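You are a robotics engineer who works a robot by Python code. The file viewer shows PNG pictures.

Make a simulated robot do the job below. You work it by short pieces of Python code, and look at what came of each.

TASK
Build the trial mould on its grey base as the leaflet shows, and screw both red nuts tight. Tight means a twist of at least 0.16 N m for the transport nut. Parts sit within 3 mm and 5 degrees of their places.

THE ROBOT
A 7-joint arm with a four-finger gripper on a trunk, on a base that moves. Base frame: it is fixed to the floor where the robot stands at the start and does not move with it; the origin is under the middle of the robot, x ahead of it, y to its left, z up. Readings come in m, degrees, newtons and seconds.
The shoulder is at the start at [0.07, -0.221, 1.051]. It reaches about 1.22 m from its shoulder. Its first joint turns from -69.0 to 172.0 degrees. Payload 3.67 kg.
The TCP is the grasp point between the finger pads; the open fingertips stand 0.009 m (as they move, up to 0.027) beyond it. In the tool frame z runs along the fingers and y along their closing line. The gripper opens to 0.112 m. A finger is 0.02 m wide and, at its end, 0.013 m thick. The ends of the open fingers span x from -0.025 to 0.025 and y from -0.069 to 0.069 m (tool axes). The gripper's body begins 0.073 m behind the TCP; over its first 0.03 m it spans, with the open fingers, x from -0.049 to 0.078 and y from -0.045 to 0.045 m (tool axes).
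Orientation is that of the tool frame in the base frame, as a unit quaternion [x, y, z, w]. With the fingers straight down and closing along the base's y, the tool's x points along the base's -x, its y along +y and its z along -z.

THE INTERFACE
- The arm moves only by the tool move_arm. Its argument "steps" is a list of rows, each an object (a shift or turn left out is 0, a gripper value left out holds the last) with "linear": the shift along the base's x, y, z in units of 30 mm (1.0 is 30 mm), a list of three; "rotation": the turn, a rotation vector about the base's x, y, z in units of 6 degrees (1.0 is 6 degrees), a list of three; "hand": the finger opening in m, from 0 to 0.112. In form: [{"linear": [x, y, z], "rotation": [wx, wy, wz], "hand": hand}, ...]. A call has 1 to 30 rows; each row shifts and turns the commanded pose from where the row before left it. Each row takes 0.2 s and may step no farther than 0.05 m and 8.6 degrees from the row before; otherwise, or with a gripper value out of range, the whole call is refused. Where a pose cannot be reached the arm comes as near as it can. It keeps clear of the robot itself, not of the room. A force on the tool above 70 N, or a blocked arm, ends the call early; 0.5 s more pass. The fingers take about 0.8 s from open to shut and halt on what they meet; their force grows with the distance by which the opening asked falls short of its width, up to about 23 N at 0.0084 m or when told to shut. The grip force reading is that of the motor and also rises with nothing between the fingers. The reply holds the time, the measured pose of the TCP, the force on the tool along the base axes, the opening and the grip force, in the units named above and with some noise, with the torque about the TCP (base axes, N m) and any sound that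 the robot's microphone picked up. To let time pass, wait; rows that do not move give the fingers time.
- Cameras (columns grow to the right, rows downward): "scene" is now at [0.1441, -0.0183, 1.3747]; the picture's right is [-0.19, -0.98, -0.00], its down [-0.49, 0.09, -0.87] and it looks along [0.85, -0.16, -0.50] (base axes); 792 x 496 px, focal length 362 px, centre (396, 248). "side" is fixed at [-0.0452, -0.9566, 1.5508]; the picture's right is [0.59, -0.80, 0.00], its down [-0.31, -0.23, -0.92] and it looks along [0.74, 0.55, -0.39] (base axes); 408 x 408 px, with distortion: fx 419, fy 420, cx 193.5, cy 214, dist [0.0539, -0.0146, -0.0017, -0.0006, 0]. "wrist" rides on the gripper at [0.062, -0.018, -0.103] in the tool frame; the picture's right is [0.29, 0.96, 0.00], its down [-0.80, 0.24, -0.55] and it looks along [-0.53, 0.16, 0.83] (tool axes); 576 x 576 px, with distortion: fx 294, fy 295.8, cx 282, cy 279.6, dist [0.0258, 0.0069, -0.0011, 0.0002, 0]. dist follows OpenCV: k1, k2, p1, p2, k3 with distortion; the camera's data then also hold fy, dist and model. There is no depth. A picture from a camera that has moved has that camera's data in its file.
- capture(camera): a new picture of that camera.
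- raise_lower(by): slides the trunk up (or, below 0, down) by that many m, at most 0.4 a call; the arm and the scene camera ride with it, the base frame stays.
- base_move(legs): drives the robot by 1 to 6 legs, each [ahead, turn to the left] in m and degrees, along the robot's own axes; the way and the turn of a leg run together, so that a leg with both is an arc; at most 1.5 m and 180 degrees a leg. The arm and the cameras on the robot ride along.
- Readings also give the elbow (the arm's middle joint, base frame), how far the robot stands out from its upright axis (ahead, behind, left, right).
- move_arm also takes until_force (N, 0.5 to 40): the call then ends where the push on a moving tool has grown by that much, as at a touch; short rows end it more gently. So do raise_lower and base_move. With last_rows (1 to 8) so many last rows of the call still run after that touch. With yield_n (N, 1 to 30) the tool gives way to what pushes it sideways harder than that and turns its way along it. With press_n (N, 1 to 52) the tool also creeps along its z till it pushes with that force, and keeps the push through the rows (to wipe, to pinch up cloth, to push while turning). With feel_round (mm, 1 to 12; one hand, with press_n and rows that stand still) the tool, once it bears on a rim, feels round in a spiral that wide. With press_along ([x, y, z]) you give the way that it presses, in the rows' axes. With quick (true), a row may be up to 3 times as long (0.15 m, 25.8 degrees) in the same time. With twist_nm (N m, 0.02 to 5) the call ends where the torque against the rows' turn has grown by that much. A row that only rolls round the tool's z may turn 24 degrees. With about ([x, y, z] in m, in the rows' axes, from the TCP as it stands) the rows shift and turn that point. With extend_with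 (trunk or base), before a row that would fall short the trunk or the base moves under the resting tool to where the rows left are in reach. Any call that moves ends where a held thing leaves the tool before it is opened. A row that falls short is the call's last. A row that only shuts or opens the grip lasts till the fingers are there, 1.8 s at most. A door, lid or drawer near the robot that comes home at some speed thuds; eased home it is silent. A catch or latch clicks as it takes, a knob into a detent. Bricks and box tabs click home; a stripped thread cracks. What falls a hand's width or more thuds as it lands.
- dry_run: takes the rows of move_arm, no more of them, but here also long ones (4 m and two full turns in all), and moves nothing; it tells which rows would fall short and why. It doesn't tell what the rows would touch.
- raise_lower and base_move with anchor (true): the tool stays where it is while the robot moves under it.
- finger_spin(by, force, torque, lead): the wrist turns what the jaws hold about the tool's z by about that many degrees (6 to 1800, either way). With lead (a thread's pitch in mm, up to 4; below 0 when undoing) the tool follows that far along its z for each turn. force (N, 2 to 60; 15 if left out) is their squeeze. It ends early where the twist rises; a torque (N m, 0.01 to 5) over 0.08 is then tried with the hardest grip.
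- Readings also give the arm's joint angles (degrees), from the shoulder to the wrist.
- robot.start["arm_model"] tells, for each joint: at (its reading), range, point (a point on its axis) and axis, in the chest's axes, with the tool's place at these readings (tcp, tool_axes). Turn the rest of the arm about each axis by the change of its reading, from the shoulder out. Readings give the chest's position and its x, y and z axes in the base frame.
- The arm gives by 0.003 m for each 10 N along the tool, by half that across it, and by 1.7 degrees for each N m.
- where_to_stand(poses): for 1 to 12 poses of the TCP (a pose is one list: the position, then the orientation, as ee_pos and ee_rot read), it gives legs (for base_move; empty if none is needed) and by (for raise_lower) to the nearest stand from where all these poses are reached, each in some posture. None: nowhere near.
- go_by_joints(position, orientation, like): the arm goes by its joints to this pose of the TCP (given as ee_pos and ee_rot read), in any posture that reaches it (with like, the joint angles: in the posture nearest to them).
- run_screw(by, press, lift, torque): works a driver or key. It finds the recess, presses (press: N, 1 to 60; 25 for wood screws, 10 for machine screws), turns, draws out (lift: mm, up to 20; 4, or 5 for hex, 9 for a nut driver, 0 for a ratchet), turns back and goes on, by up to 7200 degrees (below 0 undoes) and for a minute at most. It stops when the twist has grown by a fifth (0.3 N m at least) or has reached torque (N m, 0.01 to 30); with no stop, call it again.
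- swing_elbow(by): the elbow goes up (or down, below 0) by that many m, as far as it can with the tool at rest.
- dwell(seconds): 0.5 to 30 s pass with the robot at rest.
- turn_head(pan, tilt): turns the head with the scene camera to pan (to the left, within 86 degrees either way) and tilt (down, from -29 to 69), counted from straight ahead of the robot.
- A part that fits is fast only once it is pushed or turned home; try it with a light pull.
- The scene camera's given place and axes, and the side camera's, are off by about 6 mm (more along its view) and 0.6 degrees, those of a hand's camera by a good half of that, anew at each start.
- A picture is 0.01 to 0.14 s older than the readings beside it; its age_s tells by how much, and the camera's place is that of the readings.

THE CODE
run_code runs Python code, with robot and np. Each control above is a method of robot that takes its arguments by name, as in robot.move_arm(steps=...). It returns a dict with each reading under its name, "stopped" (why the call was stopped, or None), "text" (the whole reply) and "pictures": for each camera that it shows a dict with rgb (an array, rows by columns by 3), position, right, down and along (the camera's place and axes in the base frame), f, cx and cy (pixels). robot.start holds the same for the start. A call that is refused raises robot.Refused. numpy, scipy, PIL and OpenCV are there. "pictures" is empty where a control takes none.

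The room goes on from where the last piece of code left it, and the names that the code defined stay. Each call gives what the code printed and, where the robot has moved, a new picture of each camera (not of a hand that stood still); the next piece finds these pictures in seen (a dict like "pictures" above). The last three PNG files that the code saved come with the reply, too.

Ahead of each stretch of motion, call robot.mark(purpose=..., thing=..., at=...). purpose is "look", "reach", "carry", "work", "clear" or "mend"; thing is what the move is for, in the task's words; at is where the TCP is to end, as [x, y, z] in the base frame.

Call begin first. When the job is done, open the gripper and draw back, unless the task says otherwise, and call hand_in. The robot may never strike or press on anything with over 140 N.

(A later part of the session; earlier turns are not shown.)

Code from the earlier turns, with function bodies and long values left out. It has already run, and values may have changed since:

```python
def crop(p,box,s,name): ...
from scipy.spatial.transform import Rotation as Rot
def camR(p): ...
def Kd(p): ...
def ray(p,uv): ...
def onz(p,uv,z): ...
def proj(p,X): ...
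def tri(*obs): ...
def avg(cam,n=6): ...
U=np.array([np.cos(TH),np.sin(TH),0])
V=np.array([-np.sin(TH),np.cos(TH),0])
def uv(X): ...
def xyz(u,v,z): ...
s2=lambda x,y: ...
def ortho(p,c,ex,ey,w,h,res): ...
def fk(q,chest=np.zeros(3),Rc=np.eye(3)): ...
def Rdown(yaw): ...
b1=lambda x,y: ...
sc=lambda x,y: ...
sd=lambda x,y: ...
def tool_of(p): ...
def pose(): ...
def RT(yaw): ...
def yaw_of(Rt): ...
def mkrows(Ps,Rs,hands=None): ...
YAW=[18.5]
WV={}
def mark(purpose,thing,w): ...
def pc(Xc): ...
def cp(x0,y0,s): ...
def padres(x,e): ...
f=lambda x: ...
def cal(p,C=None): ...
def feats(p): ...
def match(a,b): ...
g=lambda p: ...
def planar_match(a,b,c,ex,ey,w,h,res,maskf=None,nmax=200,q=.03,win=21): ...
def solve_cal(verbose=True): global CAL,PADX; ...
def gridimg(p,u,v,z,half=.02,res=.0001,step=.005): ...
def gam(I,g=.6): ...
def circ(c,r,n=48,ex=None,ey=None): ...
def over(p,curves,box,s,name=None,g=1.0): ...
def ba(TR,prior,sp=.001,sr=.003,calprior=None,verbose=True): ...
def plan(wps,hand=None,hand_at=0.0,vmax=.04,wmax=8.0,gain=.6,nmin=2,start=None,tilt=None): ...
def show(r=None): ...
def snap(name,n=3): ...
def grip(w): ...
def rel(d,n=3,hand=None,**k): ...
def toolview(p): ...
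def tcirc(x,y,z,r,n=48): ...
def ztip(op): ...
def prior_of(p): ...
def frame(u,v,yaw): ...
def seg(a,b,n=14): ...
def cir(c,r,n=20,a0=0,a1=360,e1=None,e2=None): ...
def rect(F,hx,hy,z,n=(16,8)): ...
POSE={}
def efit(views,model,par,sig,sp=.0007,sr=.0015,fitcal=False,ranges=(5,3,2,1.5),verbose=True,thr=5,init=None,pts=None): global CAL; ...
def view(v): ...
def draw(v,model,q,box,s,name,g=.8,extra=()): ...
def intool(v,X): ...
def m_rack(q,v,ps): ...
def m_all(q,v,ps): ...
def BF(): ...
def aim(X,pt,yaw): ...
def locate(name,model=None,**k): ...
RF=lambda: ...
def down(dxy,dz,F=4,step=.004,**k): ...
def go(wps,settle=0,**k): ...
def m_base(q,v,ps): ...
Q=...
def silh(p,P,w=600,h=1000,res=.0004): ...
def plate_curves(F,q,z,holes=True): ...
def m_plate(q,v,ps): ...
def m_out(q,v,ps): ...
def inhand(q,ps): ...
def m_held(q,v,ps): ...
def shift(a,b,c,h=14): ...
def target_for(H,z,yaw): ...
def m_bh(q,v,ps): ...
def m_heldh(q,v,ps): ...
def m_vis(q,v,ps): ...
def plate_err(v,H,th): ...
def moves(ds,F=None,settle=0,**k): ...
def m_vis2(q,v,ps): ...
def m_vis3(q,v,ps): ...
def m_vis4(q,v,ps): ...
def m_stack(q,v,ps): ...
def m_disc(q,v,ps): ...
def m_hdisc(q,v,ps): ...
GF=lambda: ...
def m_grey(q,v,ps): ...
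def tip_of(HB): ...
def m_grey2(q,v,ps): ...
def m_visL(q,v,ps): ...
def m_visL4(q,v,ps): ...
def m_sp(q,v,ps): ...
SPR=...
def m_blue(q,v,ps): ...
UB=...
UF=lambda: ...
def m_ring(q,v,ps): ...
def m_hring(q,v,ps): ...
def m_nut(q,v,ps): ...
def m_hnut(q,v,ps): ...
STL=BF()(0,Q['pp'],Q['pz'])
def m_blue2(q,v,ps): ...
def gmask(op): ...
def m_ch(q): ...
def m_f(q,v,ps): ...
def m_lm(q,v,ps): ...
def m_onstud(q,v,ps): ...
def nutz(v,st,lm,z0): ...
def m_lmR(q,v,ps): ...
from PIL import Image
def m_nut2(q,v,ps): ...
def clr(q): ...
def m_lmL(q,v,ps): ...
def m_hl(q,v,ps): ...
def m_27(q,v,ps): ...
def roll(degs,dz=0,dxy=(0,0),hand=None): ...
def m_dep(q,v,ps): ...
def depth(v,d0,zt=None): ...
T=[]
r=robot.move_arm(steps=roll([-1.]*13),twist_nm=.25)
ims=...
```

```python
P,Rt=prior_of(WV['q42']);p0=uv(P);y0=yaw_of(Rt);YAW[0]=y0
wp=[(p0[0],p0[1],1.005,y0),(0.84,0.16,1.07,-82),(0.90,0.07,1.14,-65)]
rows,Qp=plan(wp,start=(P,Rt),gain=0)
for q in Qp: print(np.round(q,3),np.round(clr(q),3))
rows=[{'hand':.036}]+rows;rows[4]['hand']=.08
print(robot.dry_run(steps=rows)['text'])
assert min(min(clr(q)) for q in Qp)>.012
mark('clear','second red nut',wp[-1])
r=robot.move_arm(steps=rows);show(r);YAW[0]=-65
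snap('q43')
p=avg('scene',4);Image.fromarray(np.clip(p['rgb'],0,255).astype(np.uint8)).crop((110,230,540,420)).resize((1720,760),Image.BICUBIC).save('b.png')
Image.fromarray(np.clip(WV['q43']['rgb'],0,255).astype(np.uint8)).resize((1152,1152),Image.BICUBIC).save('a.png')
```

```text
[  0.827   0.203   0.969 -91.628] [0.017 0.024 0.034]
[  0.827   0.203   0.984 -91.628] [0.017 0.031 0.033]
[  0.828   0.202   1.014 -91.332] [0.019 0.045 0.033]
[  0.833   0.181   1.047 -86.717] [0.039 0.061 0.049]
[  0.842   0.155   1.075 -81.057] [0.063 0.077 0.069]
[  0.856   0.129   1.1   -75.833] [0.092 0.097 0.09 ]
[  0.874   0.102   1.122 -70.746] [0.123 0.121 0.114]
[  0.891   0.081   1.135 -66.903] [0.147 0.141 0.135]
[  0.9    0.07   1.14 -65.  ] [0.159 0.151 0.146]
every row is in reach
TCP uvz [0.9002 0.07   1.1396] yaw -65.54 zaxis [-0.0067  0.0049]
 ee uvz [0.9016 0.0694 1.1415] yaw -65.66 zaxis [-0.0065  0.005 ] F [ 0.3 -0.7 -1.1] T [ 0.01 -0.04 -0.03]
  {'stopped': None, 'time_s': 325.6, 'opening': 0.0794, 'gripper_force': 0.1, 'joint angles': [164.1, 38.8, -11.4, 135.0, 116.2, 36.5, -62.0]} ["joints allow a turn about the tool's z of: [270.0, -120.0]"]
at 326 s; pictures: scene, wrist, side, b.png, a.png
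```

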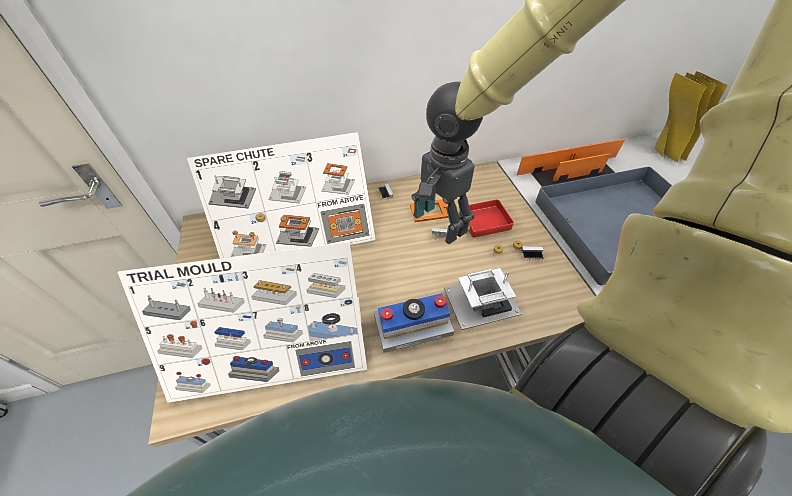

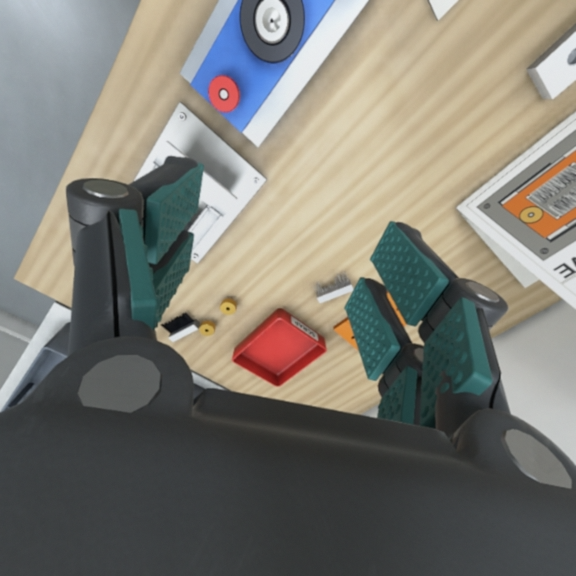

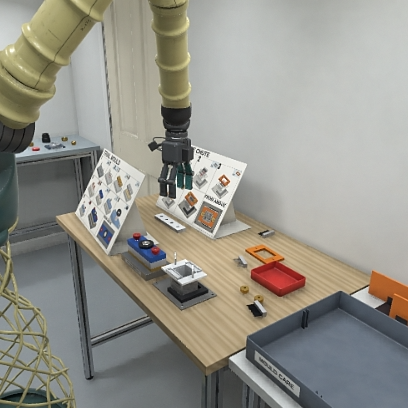

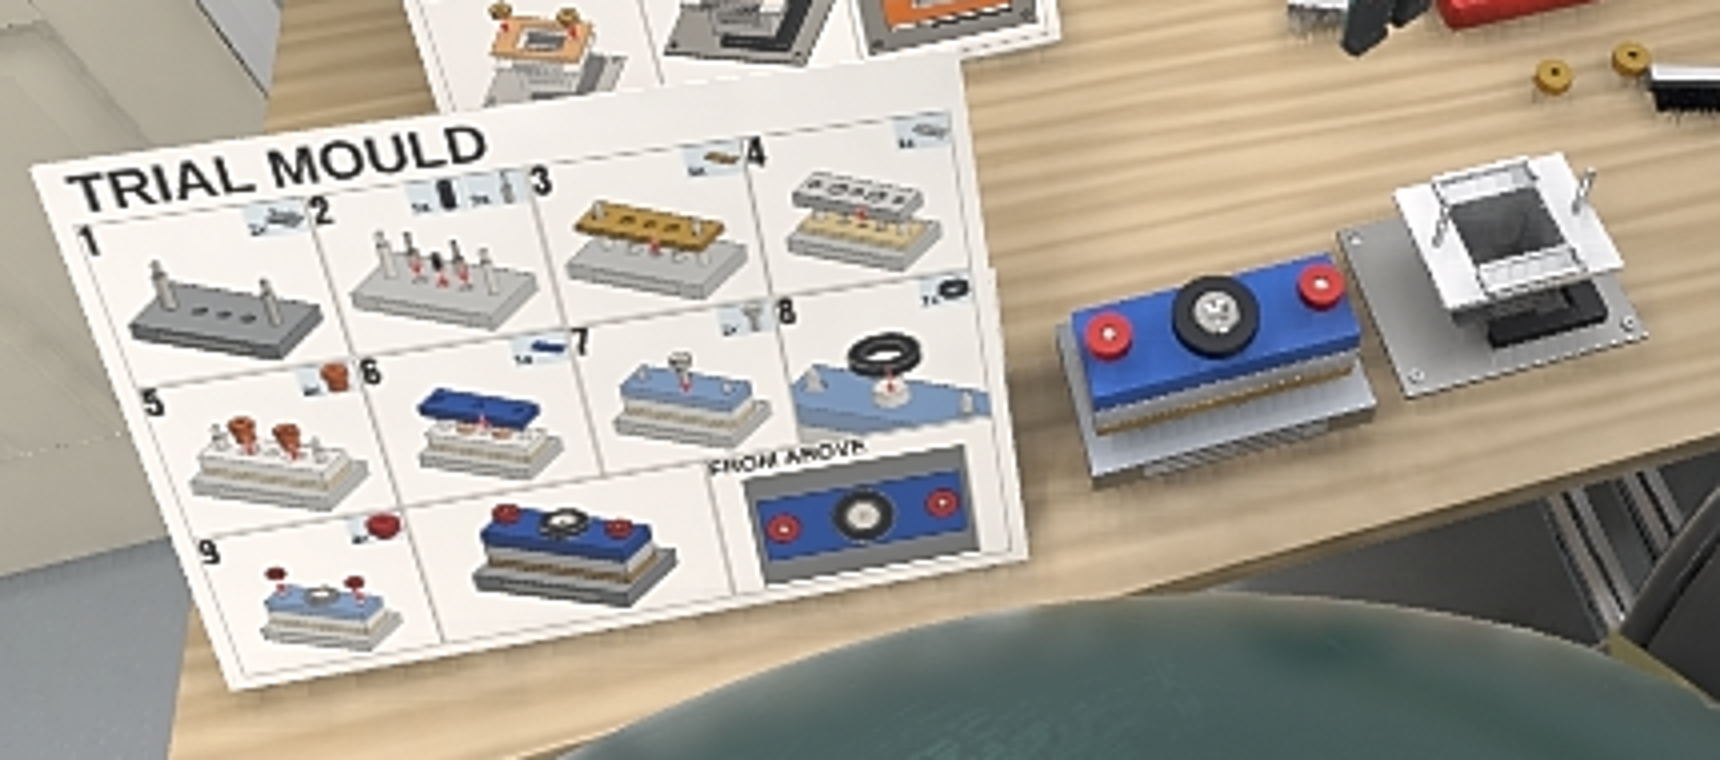

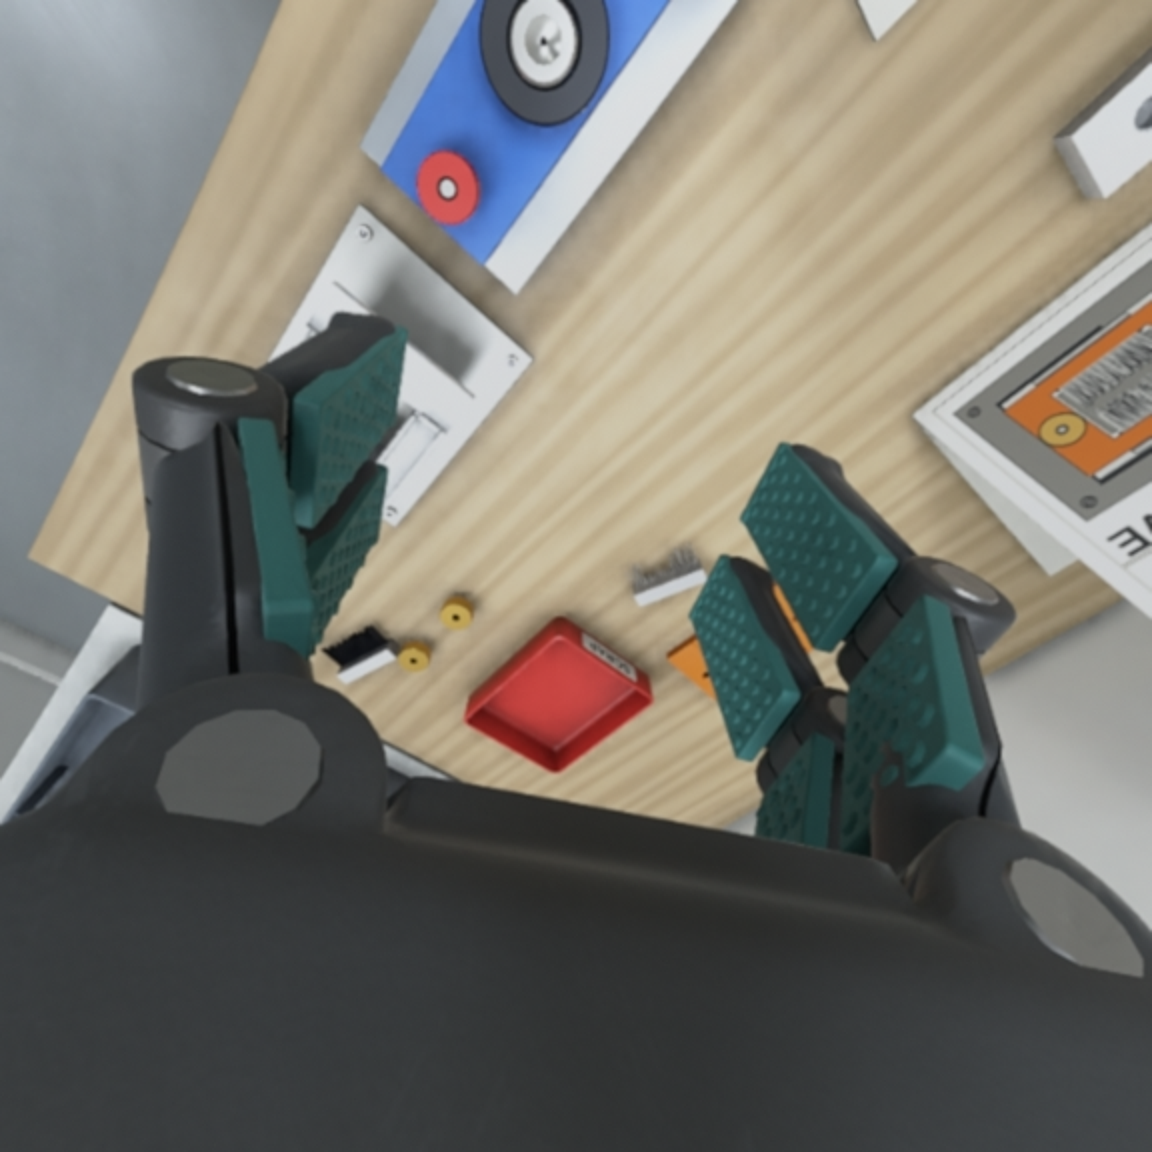

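```python
def m_fin(q,v,ps):
    B=BF();F=frame(q['pu'],q['pv'],q['py']);w,l,z=UB['w'],UB['l'],UB['z']
    return [seg(B(Q['bw'],-.06,Q['bz']),B(Q['bw'],Q['bl'],Q['bz']),24),seg(B(Q['bw'],Q['bl'],Q['bz']),B(.02,Q['bl'],Q['bz']),12),cir(STL,Q['sr'],20),
            seg(F(w,-.05,z),F(w,.06,z),24),seg(F(-w,-.07,z),F(-w,-.01,z),12),
            cir(xyz(q['ru'],q['rv'],q['rz']),.0248,40,100,300,e1=U,e2=V),cir(xyz(q['su'],q['sv'],q['rz']),SPR['ri'],20)]
POSE.pop('q38',None)
f=efit(['q38'],m_fin,dict(pu=UB['u'],pv=UB['v'],py=UB['yaw'],ru=.828,rv=.1413,rz=.9415,su=.828,sv=.1413),dict(pu=.001,py=1,ru=.001,rv=.001,rz=.0005,su=.001,sv=.001),sp=.001,ranges=(4,3,2,1))
print('base',Q['bu'],Q['bv'],Q['byaw'])
a=robot.start['pictures']['side']['rgb'];b=np.clip(avg('side',3)['rgb'],0,255).astype(np.uint8)
Image.fromarray(np.vstack([np.array(Image.fromarray(np.array(x,np.uint8)).crop((40,125,408,385)).resize((1104,780),Image.BICUBIC)) for x in(a,b)])).save('a.png')
```

```text
{'pu': (0.82779, 6e-05), 'py': (-0.7714, 0.06745), 'ru': (0.82862, 0.00021), 'rv': (0.14131, 0.00022), 'rz': (0.94175, 0.00036), 'su': (0.82722, 0.00018), 'sv': (0.14044, 0.00016)}
q38 [0.8284 0.2034 0.971 ] yaw 150.14 [-0.0004  0.0012] d [0.0001 0.0008 0.0006] n 126 med 0.09
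base 0.8276354806790345 0.14131111700415097 -0.774777467876198
at 326 s; pictures: a.png
```

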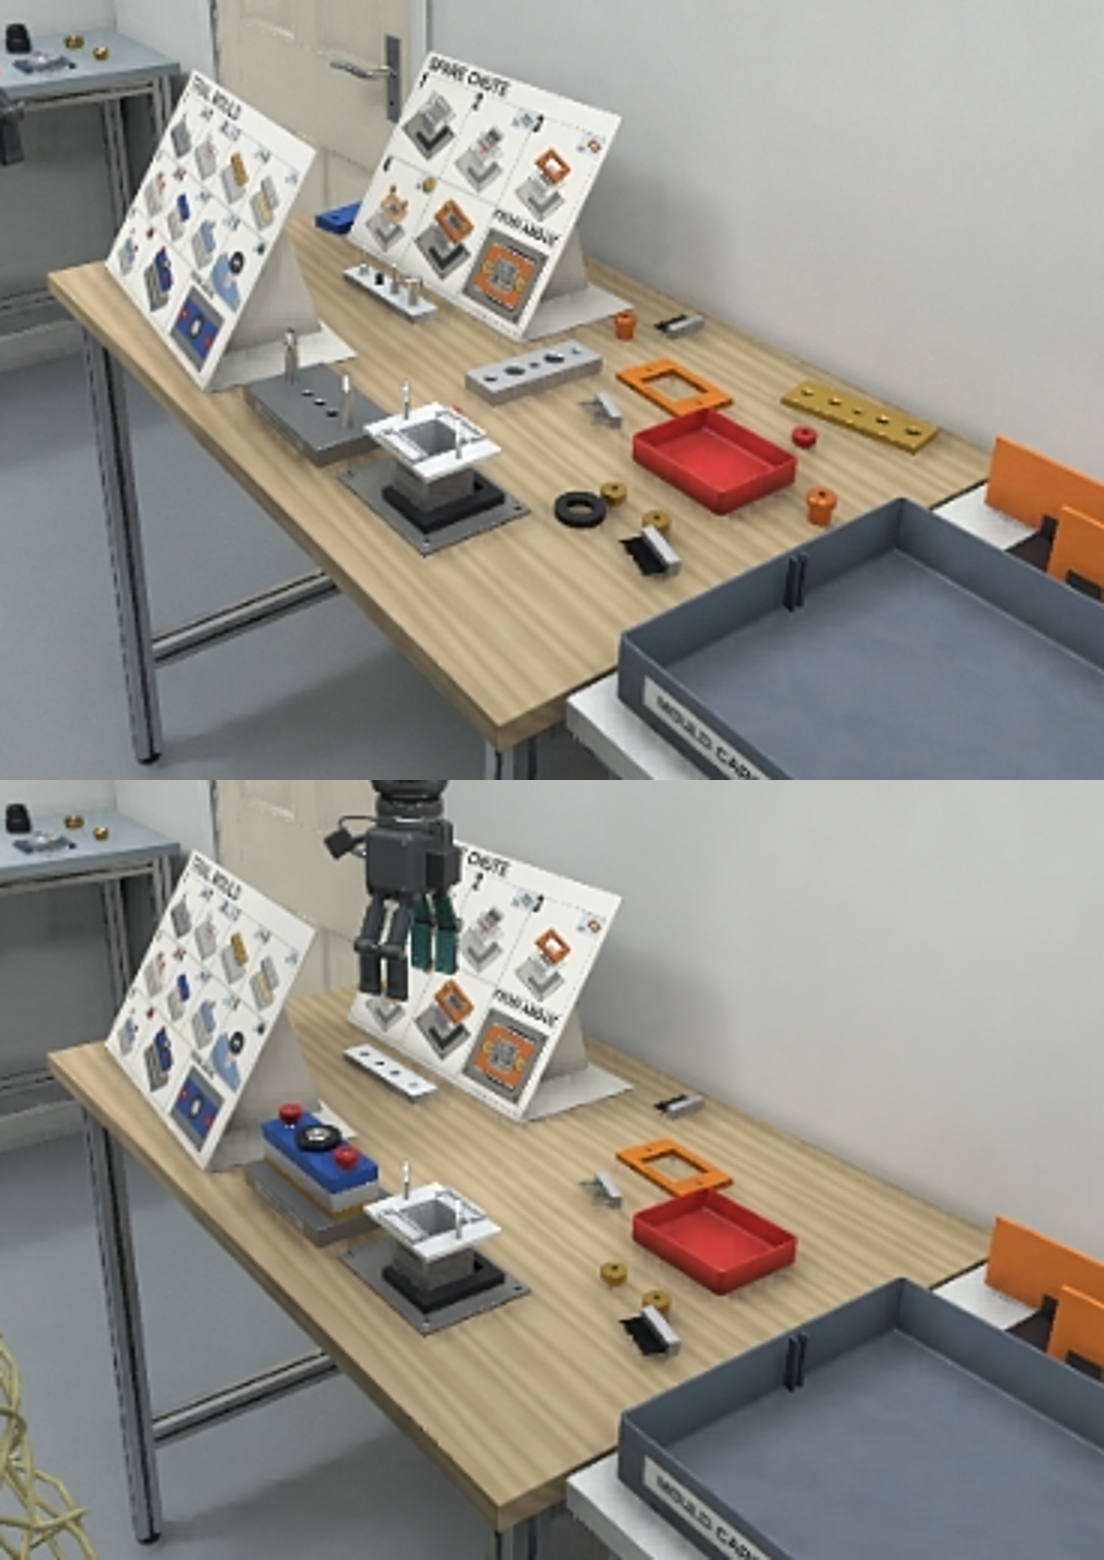

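Request:
hand_in()

```text
Handed in.
```

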